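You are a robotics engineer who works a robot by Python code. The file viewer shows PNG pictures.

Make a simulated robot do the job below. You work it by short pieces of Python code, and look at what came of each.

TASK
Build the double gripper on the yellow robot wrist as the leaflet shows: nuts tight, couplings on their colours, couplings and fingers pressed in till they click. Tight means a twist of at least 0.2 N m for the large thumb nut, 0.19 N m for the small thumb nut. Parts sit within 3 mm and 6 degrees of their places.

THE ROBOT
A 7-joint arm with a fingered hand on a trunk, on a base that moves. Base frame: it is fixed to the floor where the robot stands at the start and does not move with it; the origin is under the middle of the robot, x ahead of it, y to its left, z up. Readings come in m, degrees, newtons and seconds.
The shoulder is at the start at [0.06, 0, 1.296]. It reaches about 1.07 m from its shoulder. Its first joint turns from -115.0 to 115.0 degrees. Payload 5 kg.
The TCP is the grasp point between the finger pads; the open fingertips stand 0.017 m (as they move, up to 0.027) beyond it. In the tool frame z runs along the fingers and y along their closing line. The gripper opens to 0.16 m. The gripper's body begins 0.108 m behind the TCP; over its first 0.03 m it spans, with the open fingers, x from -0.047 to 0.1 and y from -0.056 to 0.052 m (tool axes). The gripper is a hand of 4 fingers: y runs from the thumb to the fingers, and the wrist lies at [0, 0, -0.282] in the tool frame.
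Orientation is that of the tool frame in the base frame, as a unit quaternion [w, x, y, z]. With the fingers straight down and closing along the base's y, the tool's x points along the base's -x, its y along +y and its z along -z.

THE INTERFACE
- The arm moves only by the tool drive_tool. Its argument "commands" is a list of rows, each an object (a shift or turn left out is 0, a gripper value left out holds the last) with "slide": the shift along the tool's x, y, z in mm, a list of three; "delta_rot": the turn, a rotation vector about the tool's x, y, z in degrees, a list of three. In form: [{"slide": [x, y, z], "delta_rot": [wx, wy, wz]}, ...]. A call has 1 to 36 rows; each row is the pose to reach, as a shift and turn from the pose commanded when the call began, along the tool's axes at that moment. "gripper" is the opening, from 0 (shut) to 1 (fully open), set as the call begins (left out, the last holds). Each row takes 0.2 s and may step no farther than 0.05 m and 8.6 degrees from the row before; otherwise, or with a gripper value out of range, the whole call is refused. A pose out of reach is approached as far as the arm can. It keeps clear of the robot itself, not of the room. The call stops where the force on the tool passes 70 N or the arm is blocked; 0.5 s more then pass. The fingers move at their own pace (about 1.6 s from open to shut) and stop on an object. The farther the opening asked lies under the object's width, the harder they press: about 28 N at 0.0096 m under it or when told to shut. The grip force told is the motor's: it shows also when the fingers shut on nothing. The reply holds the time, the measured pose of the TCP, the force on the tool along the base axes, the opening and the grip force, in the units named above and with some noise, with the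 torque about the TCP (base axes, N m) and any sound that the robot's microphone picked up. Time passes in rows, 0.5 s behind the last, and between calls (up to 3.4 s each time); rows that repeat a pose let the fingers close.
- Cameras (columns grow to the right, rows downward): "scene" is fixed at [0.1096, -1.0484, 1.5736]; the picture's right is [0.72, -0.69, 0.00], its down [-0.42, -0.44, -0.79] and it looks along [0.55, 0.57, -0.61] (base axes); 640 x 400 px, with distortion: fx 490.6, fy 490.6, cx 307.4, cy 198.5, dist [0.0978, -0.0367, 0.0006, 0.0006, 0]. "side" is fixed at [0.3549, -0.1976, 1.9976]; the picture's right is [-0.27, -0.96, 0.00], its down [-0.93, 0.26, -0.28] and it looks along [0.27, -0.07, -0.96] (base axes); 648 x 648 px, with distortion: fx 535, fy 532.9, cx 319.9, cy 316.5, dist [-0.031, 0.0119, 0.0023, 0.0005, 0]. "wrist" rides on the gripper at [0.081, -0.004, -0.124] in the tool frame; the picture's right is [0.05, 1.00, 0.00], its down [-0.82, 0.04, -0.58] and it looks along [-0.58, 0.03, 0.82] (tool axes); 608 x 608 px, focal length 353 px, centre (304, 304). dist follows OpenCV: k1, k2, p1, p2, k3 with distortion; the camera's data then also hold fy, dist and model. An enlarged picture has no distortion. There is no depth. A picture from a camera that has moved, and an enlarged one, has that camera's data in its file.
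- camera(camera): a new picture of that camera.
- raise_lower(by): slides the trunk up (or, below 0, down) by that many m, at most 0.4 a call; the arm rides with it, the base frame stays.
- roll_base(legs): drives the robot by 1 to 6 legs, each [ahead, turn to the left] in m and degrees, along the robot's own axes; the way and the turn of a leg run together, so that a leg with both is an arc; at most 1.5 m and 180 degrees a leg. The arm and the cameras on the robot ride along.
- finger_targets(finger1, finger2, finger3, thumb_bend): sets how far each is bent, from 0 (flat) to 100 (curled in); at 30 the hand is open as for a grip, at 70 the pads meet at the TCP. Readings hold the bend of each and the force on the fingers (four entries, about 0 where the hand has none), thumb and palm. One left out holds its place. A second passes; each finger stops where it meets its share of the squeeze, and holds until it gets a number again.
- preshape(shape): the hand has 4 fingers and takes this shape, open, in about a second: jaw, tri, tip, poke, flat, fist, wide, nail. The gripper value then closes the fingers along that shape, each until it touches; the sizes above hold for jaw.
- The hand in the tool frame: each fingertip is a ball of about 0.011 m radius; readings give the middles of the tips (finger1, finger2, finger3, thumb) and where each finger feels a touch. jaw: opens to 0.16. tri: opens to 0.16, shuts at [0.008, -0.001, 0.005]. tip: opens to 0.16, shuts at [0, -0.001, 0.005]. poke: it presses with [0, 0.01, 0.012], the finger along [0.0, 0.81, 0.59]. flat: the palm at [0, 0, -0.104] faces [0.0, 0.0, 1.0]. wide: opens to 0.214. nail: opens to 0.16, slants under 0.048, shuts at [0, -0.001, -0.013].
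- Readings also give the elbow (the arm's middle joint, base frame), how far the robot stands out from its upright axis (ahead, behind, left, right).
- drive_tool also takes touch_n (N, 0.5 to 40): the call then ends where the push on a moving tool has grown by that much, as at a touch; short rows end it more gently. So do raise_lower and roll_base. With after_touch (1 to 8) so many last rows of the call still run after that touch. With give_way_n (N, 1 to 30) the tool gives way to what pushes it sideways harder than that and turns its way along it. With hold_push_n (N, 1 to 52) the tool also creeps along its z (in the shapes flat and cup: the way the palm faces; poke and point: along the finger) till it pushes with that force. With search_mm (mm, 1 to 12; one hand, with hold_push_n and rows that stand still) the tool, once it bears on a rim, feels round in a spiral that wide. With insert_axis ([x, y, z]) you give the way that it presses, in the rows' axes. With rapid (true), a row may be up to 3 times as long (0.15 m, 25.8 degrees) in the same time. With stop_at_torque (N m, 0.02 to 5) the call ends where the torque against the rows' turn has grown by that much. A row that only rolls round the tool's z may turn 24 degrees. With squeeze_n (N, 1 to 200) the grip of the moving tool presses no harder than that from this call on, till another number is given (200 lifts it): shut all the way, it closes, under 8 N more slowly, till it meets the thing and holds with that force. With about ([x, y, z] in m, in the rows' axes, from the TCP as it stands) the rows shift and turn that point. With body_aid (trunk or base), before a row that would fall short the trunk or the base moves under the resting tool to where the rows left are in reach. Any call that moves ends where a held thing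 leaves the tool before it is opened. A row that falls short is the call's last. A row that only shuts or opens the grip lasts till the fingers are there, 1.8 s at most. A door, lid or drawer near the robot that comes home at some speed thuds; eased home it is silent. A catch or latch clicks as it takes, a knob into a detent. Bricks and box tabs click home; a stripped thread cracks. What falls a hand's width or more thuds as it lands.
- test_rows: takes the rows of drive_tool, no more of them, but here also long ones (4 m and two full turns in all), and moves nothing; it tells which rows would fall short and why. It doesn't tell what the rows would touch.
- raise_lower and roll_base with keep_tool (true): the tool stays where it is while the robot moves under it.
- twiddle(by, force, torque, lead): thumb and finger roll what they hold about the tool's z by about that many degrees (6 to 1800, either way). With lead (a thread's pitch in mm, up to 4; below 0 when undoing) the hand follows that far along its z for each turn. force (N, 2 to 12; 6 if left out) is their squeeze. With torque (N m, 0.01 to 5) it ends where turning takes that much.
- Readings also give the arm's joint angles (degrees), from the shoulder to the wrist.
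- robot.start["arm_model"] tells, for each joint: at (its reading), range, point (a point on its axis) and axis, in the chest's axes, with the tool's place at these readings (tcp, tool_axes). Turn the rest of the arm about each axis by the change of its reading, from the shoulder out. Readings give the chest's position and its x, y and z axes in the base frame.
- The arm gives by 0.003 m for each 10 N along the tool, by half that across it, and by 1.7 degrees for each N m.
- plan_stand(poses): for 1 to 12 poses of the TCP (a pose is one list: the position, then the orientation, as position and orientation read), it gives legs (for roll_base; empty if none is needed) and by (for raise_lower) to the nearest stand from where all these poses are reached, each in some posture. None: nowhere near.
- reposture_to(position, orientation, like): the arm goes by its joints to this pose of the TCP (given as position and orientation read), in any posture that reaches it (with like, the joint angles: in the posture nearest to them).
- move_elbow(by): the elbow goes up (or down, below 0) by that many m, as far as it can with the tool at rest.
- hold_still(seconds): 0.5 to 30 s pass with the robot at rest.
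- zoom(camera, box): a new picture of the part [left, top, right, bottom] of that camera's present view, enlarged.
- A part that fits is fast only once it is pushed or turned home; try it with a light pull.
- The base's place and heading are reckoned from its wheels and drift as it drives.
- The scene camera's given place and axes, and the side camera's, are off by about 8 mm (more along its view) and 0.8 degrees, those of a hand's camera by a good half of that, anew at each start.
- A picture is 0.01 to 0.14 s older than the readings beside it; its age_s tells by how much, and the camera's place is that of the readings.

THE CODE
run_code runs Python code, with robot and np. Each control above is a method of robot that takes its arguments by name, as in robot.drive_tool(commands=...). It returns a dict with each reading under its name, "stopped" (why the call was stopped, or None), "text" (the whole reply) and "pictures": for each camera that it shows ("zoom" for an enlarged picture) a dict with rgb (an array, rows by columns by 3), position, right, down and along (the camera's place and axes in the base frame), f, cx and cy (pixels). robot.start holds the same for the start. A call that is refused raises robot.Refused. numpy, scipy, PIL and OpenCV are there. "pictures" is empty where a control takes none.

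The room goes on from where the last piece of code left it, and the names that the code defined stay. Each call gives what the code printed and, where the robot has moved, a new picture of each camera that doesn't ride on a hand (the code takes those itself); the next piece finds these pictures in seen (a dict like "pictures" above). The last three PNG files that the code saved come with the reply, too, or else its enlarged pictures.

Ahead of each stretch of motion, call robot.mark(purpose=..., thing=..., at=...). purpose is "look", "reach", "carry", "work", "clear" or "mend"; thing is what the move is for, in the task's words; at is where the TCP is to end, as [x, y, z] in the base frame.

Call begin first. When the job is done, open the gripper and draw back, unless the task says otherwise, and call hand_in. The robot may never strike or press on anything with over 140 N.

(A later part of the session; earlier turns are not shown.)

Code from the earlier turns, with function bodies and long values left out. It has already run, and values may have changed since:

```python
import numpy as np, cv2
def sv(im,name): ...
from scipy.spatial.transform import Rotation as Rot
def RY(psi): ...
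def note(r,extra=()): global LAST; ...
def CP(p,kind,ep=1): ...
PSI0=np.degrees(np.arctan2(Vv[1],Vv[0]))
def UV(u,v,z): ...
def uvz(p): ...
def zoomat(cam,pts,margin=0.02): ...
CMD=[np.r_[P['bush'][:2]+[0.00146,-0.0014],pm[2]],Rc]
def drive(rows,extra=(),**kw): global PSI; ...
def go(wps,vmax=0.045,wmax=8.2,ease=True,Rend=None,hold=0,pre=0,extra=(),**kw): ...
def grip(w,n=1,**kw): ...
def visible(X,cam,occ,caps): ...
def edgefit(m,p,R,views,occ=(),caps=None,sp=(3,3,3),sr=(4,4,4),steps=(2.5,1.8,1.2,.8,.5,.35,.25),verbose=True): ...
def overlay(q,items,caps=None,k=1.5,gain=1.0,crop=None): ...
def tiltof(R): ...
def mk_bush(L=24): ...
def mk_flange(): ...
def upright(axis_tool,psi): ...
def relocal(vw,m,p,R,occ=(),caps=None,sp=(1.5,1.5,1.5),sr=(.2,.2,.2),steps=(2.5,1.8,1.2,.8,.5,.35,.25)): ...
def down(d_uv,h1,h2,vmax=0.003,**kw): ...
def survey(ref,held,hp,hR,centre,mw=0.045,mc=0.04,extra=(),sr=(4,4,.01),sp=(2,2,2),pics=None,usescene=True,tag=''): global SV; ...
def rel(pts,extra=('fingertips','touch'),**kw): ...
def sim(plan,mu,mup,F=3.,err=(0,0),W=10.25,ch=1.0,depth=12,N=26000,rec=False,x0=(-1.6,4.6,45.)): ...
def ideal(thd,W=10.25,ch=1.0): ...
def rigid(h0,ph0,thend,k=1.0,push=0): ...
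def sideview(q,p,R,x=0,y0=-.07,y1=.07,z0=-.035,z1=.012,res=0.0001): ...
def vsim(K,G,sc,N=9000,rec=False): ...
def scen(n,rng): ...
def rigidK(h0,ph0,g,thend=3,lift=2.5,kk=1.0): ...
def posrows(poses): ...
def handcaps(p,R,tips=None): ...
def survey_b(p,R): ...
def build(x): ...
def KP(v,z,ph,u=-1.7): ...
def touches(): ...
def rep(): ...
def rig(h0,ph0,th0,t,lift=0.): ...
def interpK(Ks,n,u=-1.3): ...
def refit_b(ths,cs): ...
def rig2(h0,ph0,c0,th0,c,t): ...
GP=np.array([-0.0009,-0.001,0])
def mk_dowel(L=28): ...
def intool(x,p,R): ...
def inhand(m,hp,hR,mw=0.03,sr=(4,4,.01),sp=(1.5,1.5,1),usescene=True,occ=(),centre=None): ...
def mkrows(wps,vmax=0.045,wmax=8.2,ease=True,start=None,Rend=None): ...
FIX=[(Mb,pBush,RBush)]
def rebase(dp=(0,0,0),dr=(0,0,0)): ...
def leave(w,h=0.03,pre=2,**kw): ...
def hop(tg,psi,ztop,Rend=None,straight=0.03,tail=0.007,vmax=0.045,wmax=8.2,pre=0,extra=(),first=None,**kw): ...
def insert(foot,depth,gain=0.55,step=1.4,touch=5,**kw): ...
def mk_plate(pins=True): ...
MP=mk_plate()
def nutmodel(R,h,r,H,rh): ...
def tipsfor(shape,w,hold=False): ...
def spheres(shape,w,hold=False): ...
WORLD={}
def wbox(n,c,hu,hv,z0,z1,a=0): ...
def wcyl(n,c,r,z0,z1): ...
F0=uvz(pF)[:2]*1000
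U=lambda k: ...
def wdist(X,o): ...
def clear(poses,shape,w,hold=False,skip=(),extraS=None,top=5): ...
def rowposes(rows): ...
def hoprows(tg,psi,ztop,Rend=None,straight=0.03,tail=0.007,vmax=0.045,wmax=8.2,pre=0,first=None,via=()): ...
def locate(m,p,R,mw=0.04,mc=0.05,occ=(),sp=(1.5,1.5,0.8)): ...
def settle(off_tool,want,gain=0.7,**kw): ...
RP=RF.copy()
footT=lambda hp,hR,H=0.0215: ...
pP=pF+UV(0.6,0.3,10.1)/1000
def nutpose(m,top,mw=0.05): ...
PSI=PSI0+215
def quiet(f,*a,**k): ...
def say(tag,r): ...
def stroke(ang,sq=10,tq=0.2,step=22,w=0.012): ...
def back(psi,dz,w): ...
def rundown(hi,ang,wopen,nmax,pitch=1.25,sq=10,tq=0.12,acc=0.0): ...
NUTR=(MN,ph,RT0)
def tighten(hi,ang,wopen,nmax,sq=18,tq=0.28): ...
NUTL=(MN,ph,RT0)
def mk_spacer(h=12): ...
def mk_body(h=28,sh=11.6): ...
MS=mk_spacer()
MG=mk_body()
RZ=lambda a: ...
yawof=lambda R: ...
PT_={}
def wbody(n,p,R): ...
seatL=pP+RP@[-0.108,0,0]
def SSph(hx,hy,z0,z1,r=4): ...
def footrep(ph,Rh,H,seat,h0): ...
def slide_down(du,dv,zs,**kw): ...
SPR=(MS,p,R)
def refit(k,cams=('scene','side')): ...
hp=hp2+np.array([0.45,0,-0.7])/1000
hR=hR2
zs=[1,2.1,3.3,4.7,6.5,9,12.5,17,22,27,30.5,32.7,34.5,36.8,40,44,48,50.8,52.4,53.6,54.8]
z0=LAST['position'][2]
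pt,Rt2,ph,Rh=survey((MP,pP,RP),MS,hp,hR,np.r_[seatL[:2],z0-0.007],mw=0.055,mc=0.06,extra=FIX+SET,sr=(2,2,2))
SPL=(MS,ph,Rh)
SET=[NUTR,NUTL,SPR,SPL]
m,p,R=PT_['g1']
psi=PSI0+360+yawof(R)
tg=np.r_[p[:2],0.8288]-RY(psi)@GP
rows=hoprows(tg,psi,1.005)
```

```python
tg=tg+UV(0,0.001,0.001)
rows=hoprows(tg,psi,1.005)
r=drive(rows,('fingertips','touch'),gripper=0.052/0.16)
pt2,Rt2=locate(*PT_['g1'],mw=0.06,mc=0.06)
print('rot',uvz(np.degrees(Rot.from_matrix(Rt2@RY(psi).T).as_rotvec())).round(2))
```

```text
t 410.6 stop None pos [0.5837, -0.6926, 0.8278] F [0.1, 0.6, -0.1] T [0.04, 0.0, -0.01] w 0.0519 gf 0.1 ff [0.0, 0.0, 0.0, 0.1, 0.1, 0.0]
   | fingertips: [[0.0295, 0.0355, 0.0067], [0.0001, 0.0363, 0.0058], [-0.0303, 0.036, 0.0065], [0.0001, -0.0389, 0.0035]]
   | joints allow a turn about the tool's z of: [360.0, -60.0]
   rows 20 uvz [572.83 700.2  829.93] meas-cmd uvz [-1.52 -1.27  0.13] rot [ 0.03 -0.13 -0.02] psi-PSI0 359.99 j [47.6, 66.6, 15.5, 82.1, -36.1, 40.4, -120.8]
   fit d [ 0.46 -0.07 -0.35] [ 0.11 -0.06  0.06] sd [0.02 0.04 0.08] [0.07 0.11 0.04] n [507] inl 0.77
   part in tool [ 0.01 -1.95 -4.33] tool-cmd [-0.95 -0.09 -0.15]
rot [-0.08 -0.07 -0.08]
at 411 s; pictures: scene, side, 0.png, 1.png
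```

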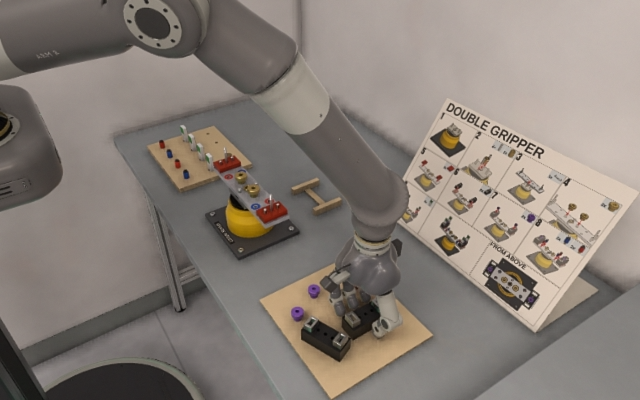

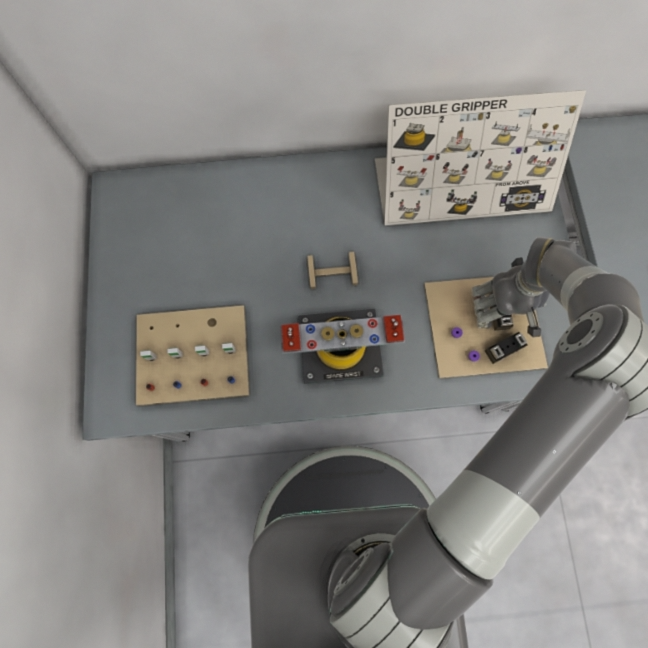

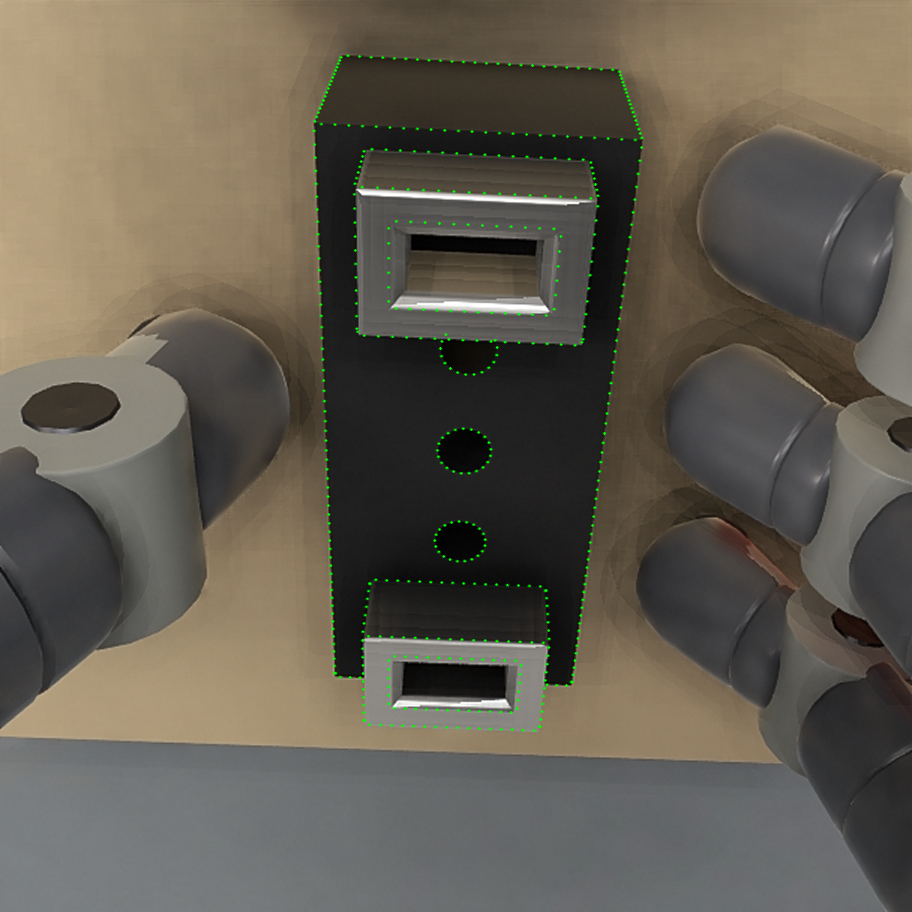

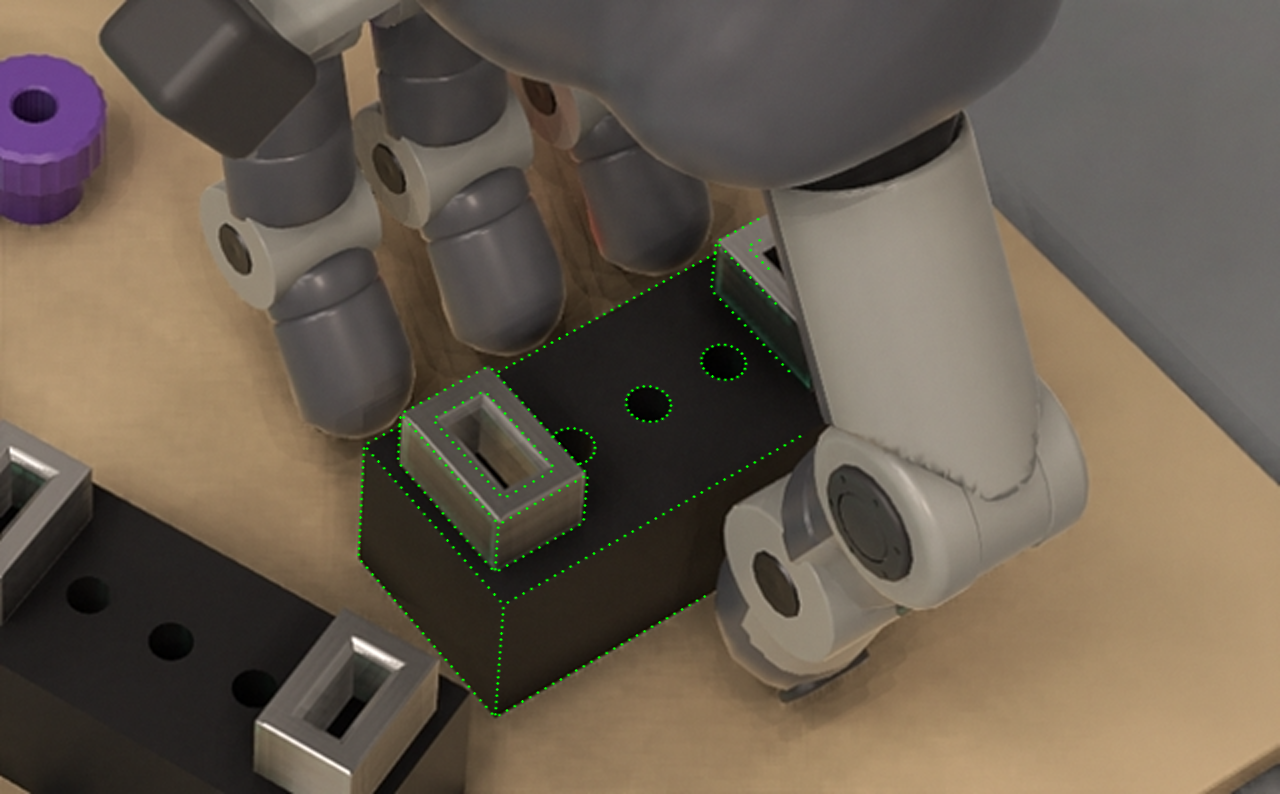

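```python
r=grip(0.022,n=2,squeeze_n=20)
robot.mark(purpose='carry',thing='gripper body',at=[float(x) for x in seatL+[0,0,0.0352]])
m,p,R=PT_['g1'];hp=Rt2.T@(p-pt2);hR=Rt2.T@R
r=rel([(0,0,4),(0,0,14),(0,0,30),(0,0,44)])
hp,hR=inhand(MG,hp,hR,mw=0.06,sr=(2,2,2))
```

```text
t 412.2 stop None pos [0.584, -0.6924, 0.8277] F [-0.3, 0.6, 0.2] T [0.03, -0.05, 0.02] w 0.0339 gf 20.0 ff [5.9, 5.9, 5.8, 0.0, 17.2, 0.1]
   | mean force: [-0.29, -0.17, 0.14]
   | fingertips: [[0.0303, 0.0262, 0.0055], [0.0002, 0.0269, 0.0055], [-0.0293, 0.0269, 0.0057], [0.0004, -0.0271, 0.0028]]
   | touch: [[0.0304, 0.0179, 0.0057], [-0.0003, 0.018, 0.0057], [-0.0296, 0.0182, 0.0058], [-0.0001, -0.0184, 0.003]]
   | joints allow a turn about the tool's z of: [360.0, -60.0]
   rows 2 uvz [572.64 700.48 829.8 ] meas-cmd uvz [-1.71 -0.99  0.  ] rot [ 0.08 -0.13  0.01] psi-PSI0 360.02 j [47.6, 66.6, 15.5, 82.1, -36.1, 40.4, -120.8]
t 413.4 stop None pos [0.5839, -0.6929, 0.8748] F [0.4, 0.3, -1.3] T [0.0, -0.02, 0.03] w 0.0338 gf 20.0 ff [6.0, 5.7, 5.6, 0.0, 17.4, 0.0]
   | fingertips: [[0.0303, 0.0262, 0.0055], [0.0002, 0.0269, 0.0055], [-0.0293, 0.0269, 0.0057], [0.0004, -0.0271, 0.0028]]
   | touch: [[0.0297, 0.0178, 0.006], [-0.0003, 0.0182, 0.0065], [-0.0297, 0.0185, 0.0063], [-0.0001, -0.0179, 0.0033]]
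   | joints allow a turn about the tool's z of: [360.0, -60.0]
   rows 4 uvz [574.75 701.38 874.57] meas-cmd uvz [ 0.4  -0.09  0.77] rot [-0.02 -0.12 -0.05] psi-PSI0 359.96 j [48.4, 61.4, 16.6, 84.9, -35.8, 43.4, -122.2]
   cmd moved [ 0.  0. 44.] reading uvz [573.6 701.4 874.8]
   fit d [-2.44 -0.17  0.53] [-0.34 -1.96  0.04] sd [0.02 0.05 0.08] [0.07 0.13 0.04] n [501] inl 0.77
   fit d [0.27 0.29 0.84] [-0. -0. -0.] sd [0.44 0.36 0.63] [0.01 0.01 0.01] n [405] inl 0.82
   fit d [-2.42 -0.17  0.61] [-0.01 -0.07 -0.03] sd [0.02 0.03 0.05] [0.06 0.11 0.04] n [501, 408] inl 0.8
   fit d [ 0.26 -0.21  0.38] [-0. -0. -0.] sd [0.43 0.35 0.62] [0.01 0.01 0.01] n [408] inl 0.83
   fit d [-2.42 -0.18  0.61] [ 0. -0. -0.] sd [0.02 0.03 0.05] [0.06 0.11 0.04] n [501, 408] inl 0.8
   in tool [ 0.19  0.49 -4.86] axis in tool deg [-0.27  1.97] tilt uv [-2.09  0.29]
at 413 s; pictures: scene, side, 0.png, 1.png
```

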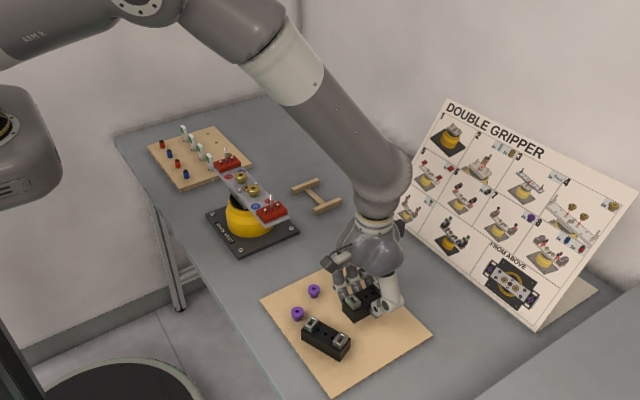

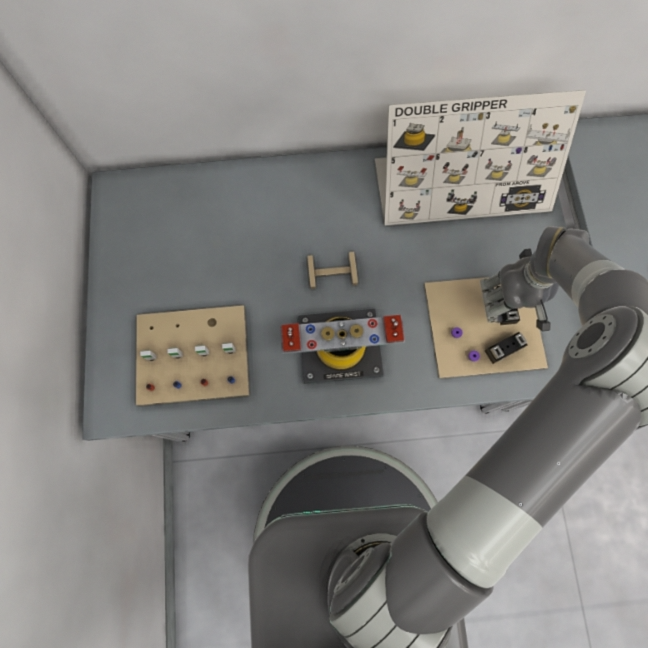

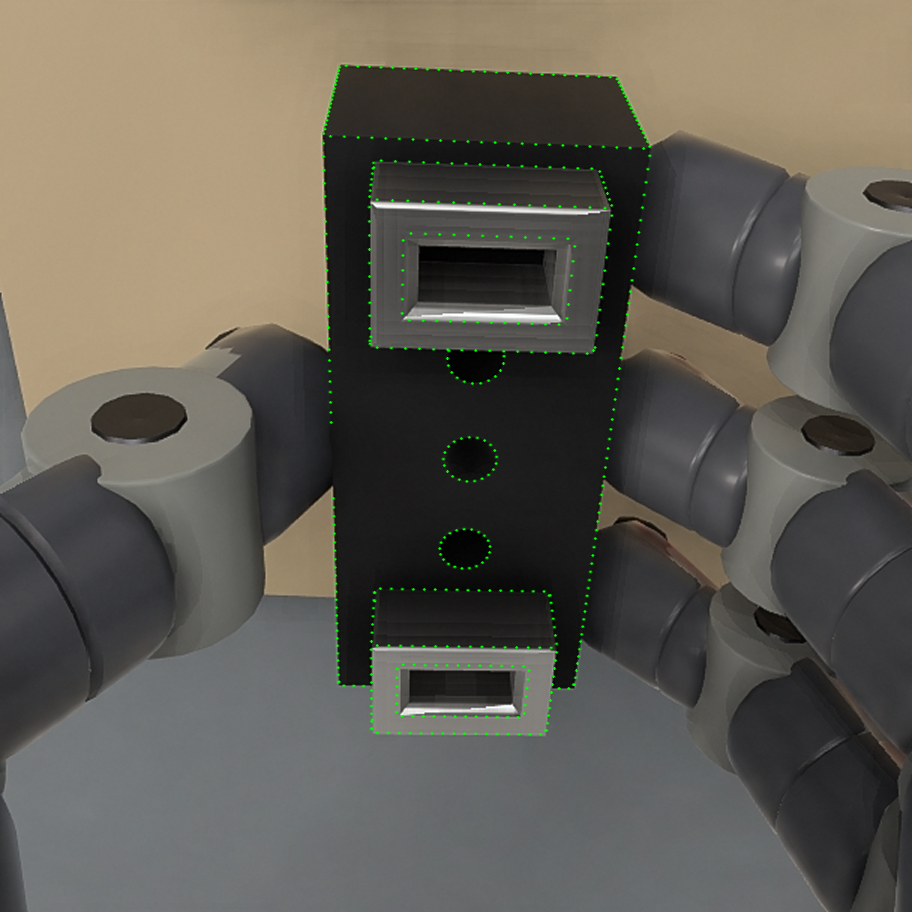

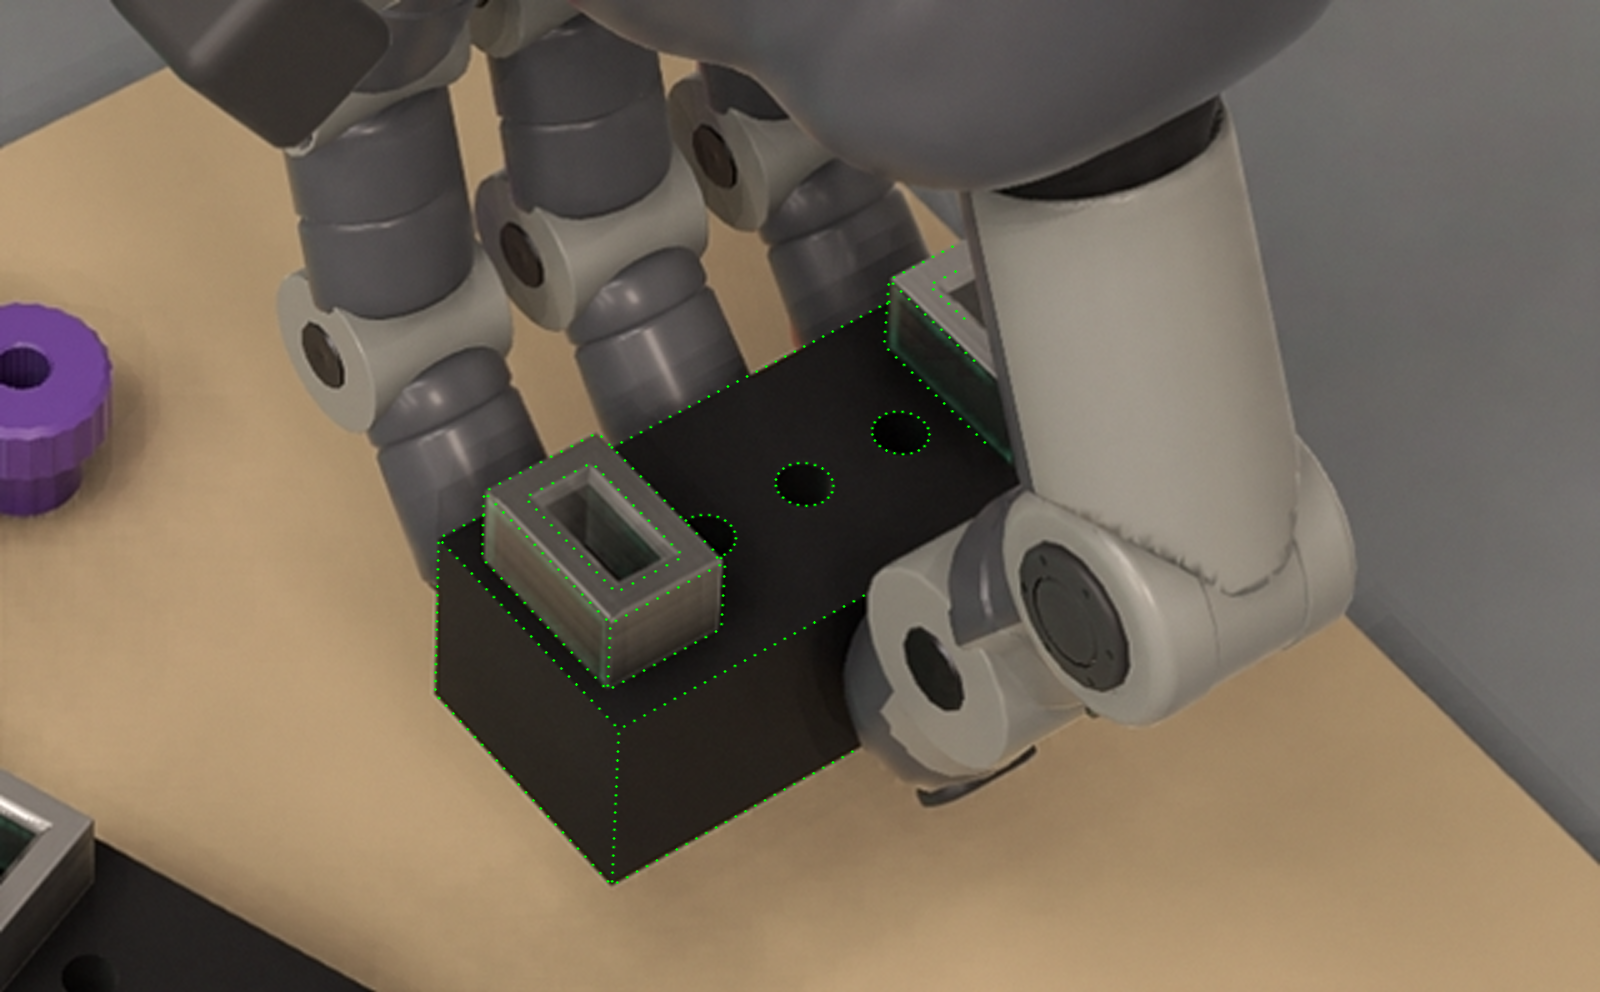

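```python
Rt=RP@hR.T;psi=PSI0+360
tg=seatL+[0,0,0.0525+0.003+0.028]-Rt@hp
for k in('g1','g1sF','g1sN'): WORLD.pop(k)
PT_.pop('g1')
rows=hoprows(tg,psi,1.025,Rend=Rt,vmax=0.045)
GS=SSph(42,18,-5,23.3)
print(len(rows),clear(rowposes(rows)[3:],'jaw',0.036,True,extraS=GS))
r=drive(rows,('fingertips','touch'))
pt,Rt2,ph,Rh=survey((MP,pP,RP),MG,hp,hR,seatL+[0,0,0.055],mw=0.07,mc=0.07,extra=FIX+SET,sr=(1,1,1))
ft=footrep(ph,Rh,0.028,seatL,52.4)
```

```text
20 [('endstud-1', (3.0, 'held', 57)), ('g2sF', (33.5, 'held', 0)), ('pin-1+1', (36.7, 'held', 57)), ('pin-1-1', (37.0, 'held', 57)), ('g2', (39.2, 'held', 0))]
t 417.7 stop None pos [0.6294, -0.2121, 0.9878] F [0.5, 0.5, -2.2] T [0.0, 0.01, -0.03] w 0.0335 gf 20.6 ff [5.7, 5.3, 5.3, 0.0, 16.3, 0.0]
   | fingertips: [[0.0303, 0.0262, 0.0055], [0.0002, 0.0269, 0.0055], [-0.0293, 0.0269, 0.0057], [-0.0002, -0.0274, 0.0033]]
   | touch: [[0.0304, 0.0188, 0.0066], [-0.0008, 0.0181, 0.0063], [-0.0303, 0.0182, 0.0058], [-0.0002, -0.0175, 0.0026]]
   | joints allow a turn about the tool's z of: [350.0, -130.0]
   rows 20 uvz [ 93.06 657.39 988.57] meas-cmd uvz [ 1.01  0.78 -0.27] rot [-0.02 -0.01 -0.04] psi-PSI0 359.86 j [6.6, 33.9, 22.5, 121.4, -30.7, 32.4, -66.4]
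   fit d [0.05 1.58 0.02] [-0.02 -0.04  0.07] sd [0.07 0.16 0.38] [0.17 0.18 0.08] n [240] inl 0.98
   tool - cmd [ 0.32 -0.95 -0.05] - reading [-0.31 -2.01  0.98] rot [-0.    0.03 -0.11]
   fit d [ 0.39  0.81 -0.3 ] [-0.2   0.41  0.13] sd [0.02 0.04 0.05] [0.07 0.13 0.04] n [498, 372] inl 0.69
   in tool [-0.62  0.09 -4.57] tilt uv [0.44 0.2 ] yaw 0.0
foot [ 0.49 -0.23  2.74] tilt [0.44 0.2 ] yaw 0.02
at 418 s; pictures: scene, side, 0.png, 1.png
```

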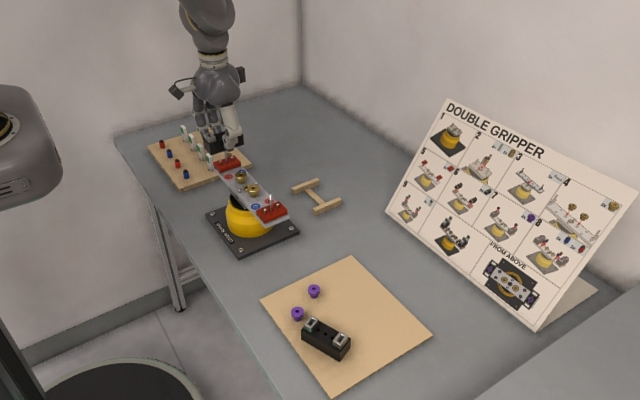

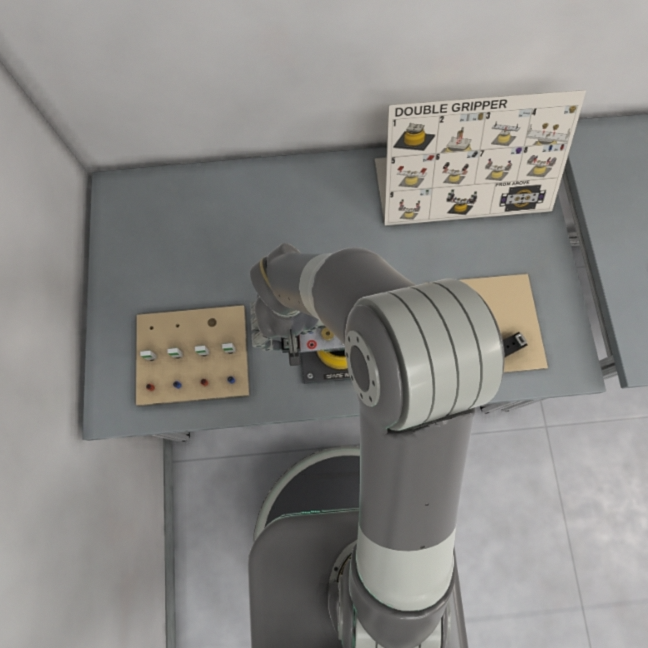

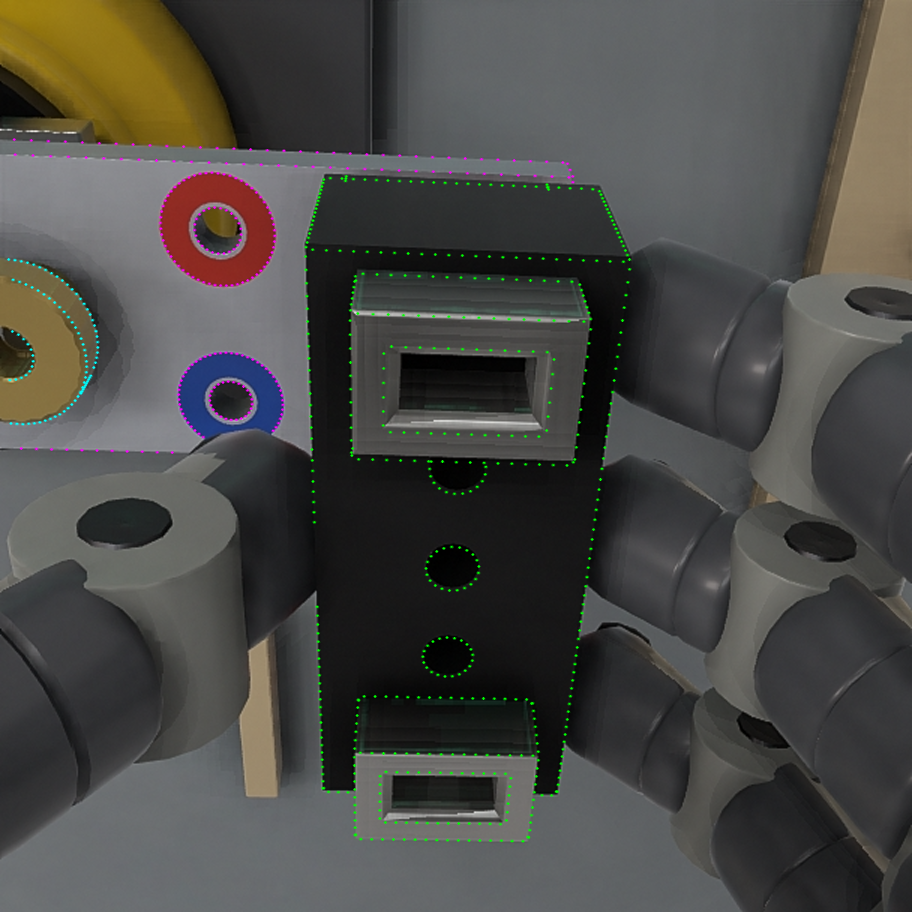

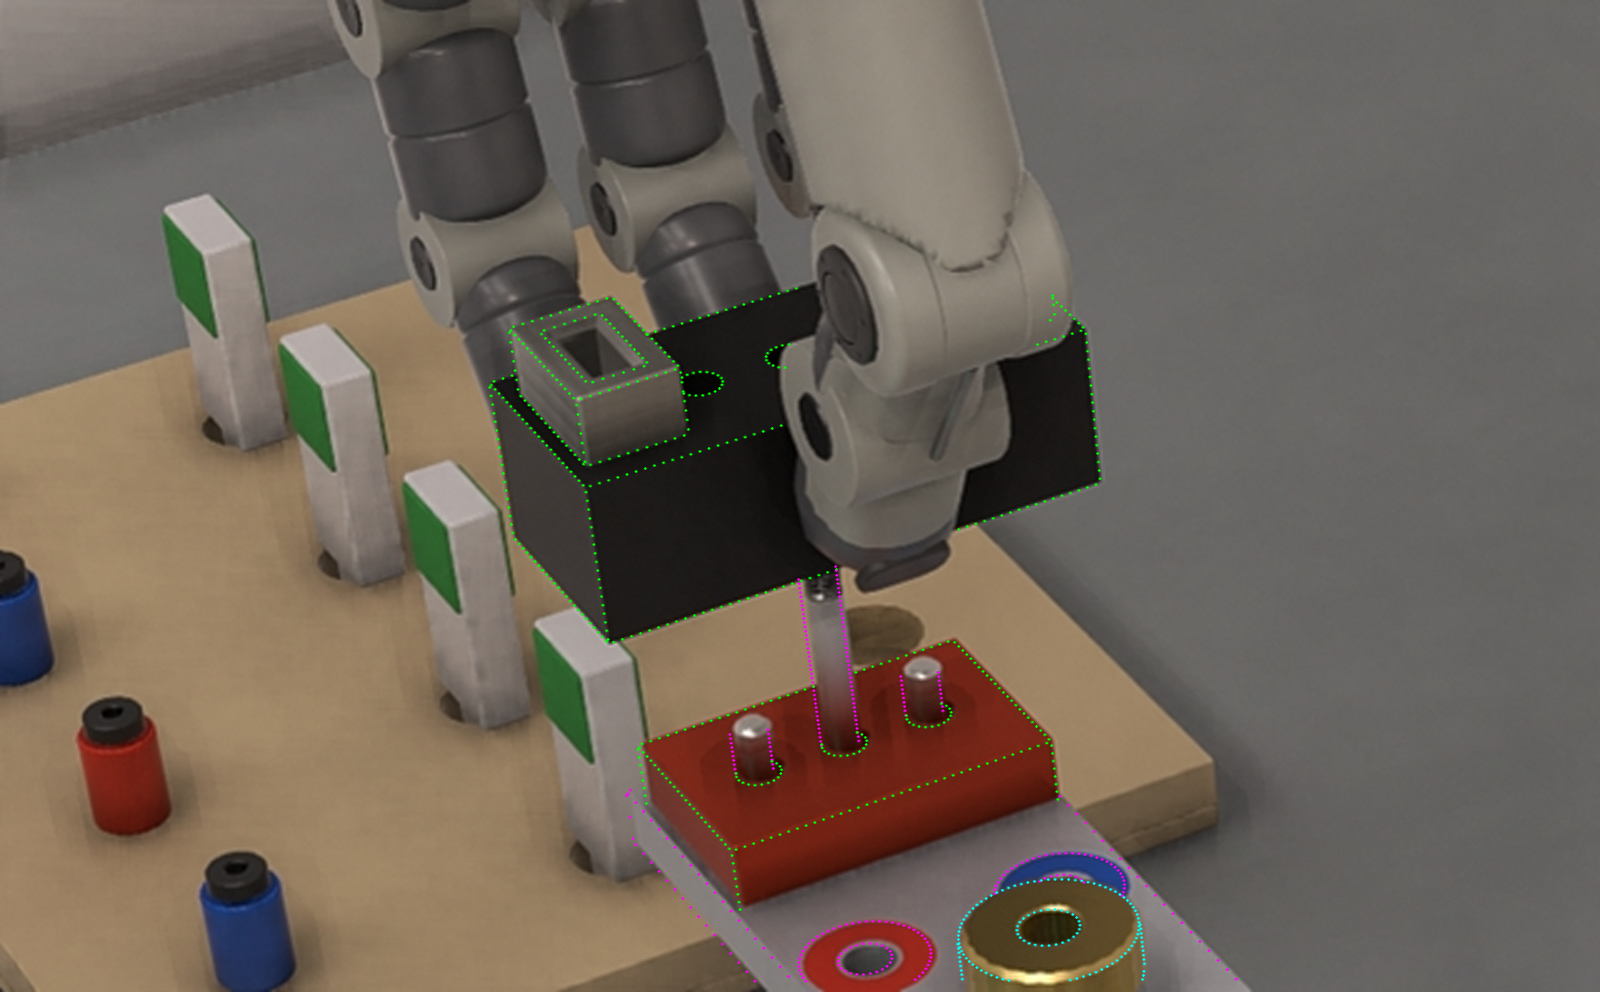

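```python
zs=[1.5,2.8,4,5.4,7.5,11,15.5,20,24.5,29,32.5,34.6,36.3,38.3,40.5,42.3,43.6,44.8,45.8]
r=slide_down(-0.15,0.35,zs,touch_n=8)
z0=LAST['position'][2]
pt,Rt2,ph,Rh=survey((MP,pP,RP),MG,hp,hR,np.r_[seatL[:2],z0-0.005],mw=0.07,mc=0.07,extra=FIX+SET,sr=(1,1,1))
ft=footrep(ph,Rh,0.028,seatL,0)
```

```text
t 422.4 stop stopped in row 20: the force on the tool changed by as much as was asked; the commanded pose now lies on the row's line, as far along as the tool got pos [0.629, -0.2113, 0.9456] F [0.5, 0.7, 0.4] T [-0.06, 0.08, 0.03] w 0.0309 gf 20.2 ff [5.2, 6.0, 5.9, 0.0, 17.1, 0.0]
   | fingertips: [[0.0303, 0.0262, 0.0055], [0.0002, 0.0269, 0.0055], [-0.0293, 0.0269, 0.0057], [0.0001, -0.0286, 0.004]]
   | touch: [[0.0298, 0.0178, 0.0061], [0.0, 0.0168, 0.0073], [-0.0297, 0.0173, 0.0059], [-0.0005, -0.0188, 0.0034]]
   | joints allow a turn about the tool's z of: [330.0, -130.0]
   | stopped in row 20: the force on the tool changed by as much as was asked; the commanded pose now lies on the row's line, as far along as the tool got
   rows 20 uvz [ 92.82 656.73 945.34] meas-cmd uvz [ 0.92 -0.24 -0.  ] rot [-0.11 -0.07 -0.08] psi-PSI0 359.82 j [3.4, 39.4, 18.9, 120.4, -32.5, 27.0, -62.3]
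   cmd moved [ -0.15   0.35 -43.5 ] reading uvz [ 92.  657.1 945.6]
   fit d [0.3  0.57 0.42] [0.04 0.04 0.04] sd [0.11 0.25 0.35] [0.19 0.15 0.16] n [147] inl 0.96
   tool - cmd [-0.29 -0.38  0.03] - reading [-0.36 -0.55 -0.23] rot [-0.15 -0.11 -0.12]
   fit d [ 0.92  0.15 -0.39] [ 0.01  1.4  -0.17] sd [0.03 0.04 0.06] [0.07 0.15 0.05] n [493, 360] inl 0.66
   in tool [ 0.04 -0.45 -4.5 ] tilt uv [1.29 0.13] yaw -0.31
foot [-0.17  0.06 11.65] tilt [1.29 0.13] yaw -0.29
at 422 s; pictures: scene, side, 0.png, 1.png
```

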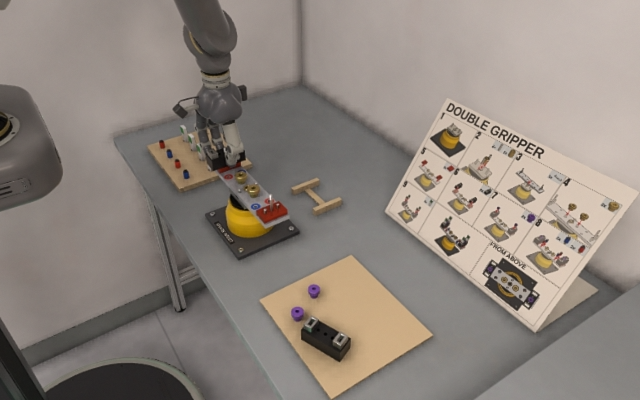

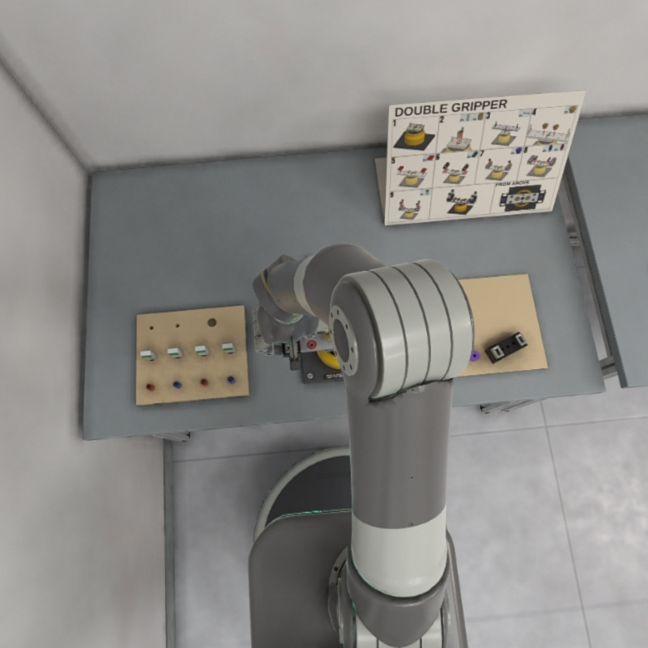

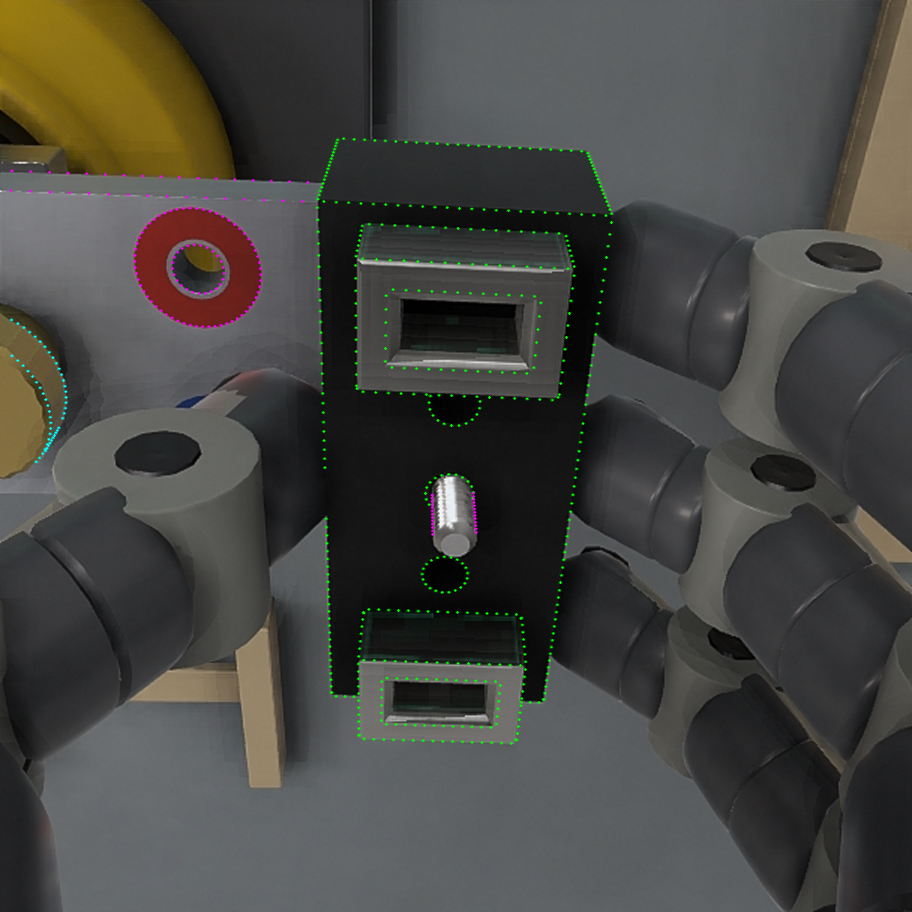

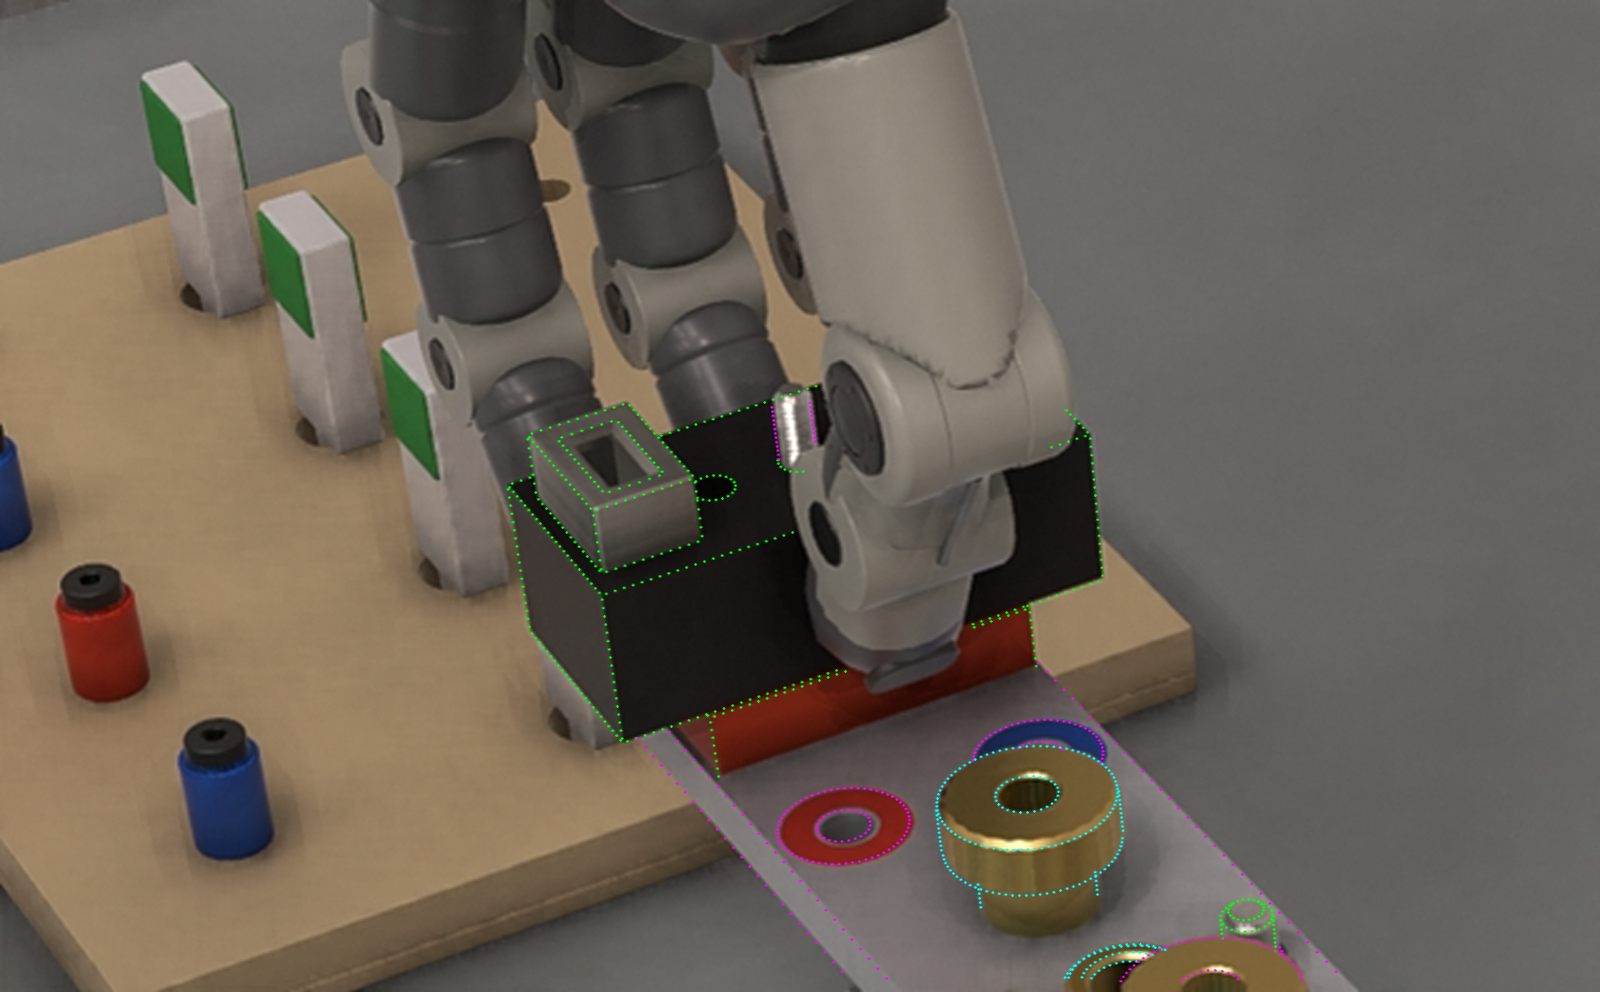

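```python
robot.mark(purpose='clear',thing='gripper body',at=[float(x) for x in CMD[0]+[0,0,0.045]])
r=go([(CMD[0]+[0,0,0.045],PSI)],vmax=0.02,pre=1,gripper=0.052/0.16,Rend=RY(PSI),extra=('touch',))
vc=CP(zoomat('scene',[seatL+[0,0,0.03]],0.07),'scene')
p,R=edgefit(MG,seatL+[0,0,0.0393],RP,[vc],[(MP,pP,RP)],handcaps(*CMD),sp=(.6,.6,1),sr=(1.5,1.5,1.5));footrep(p,R,0.028,seatL,0);BL=(MG,p,R);SET=[NUTR,NUTL,SPR,SPL,BL];wbody('bL',p,R)
sv(overlay(vc,[BL,SPL,(MP,pP,RP)],handcaps(*CMD),k=2),'2.png')
V=refit('g2')
m,p,R=PT_['g2'];psi=PSI0+360+yawof(R)
tg=np.r_[p[:2],0.8298]-RY(psi)@GP+UV(0.0005,0.0005,0)
robot.mark(purpose='reach',thing='gripper body',at=[float(x) for x in tg])
rows=hoprows(tg,psi,1.005)
cl=clear(rowposes(rows),'jaw',0.052,top=7);print(len(rows),cl)
if cl[0][1][0]>2:
    r=drive(rows,('fingertips','touch'))
    pt2,Rt2=locate(*PT_['g2'],mw=0.06,mc=0.06)
    print('rot',uvz(np.degrees(Rot.from_matrix(Rt2@RY(psi).T).as_rotvec())).round(2))
```

```text
t 424.9 stop None pos [0.6288, -0.2106, 0.991] F [1.1, 0.0, 0.7] T [0.02, -0.01, 0.01] w 0.0501 gf 0.0 ff [0.0, 0.0, 0.0, 0.0, 0.1, 0.0]
   | joints allow a turn about the tool's z of: [350.0, -130.0]
   rows 7 uvz [ 92.36 657.27 989.63] meas-cmd uvz [ 0.47  0.31 -0.71] rot [-0.13  0.27 -0.01] psi-PSI0 359.88 j [4.2, 33.7, 21.1, 120.8, -32.0, 34.2, -65.2]
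   fit d [-0.32  0.14  0.02] [-0.02 -0.31 -0.14] sd [0.47 0.18 0.33] [0.13 0.25 0.18] n [465] inl 0.86
foot [-0.17  0.13 11.32] tilt [-0.31  0.02] yaw -0.14
   fit d [-0.02 -0.04 -0.06] [ 0. -0. -0.] sd [0.03 0.03 0.06] [0.04 0.05 0.05] n [591, 621] inl 0.72
g2 [571.03 613.53 833.91] -67.81
20 [('tray', (4.3, 'nail3', 60)), ('g2', (6.0, 'th0', 60)), ('table', (9.3, 'nail3', 60)), ('g2sF', (14.2, 'f30', 46)), ('g2sN', (14.2, 'f10', 46)), ('endstud-1', (17.2, 'nail1', 4)), ('bLsF', (17.4, 'nail2', 4))]
t 429.4 stop None pos [0.5004, -0.6742, 0.8279] F [-0.2, -0.8, 0.0] T [0.0, 0.02, -0.02] w 0.0501 gf 0.2 ff [0.1, 0.1, 0.0, 0.0, 0.1, 0.0]
   | fingertips: [[0.0296, 0.036, 0.0061], [0.0005, 0.036, 0.0056], [-0.0301, 0.0354, 0.0058], [0.0007, -0.0378, 0.0048]]
   | joints allow a turn about the tool's z of: [310.0, -140.0]
   rows 20 uvz [569.17 615.23 829.77] meas-cmd uvz [-1.15  0.62 -0.03] rot [-0.22 -0.08 -0.05] psi-PSI0 292.14 j [45.1, 59.6, 3.7, 97.2, -15.2, 27.3, -65.4]
   fit d [ 0.73  1.26 -0.9 ] [ 0.02 -0.05  0.05] sd [0.02 0.05 0.09] [0.07 0.11 0.04] n [505] inl 0.79
   part in tool [-1.12 -2.56 -3.65] tool-cmd [-1.29  0.85  0.45]
rot [-0.19 -0.05 -0.1 ]
at 429 s; pictures: scene, side, 2.png, 0.png, 1.png
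```

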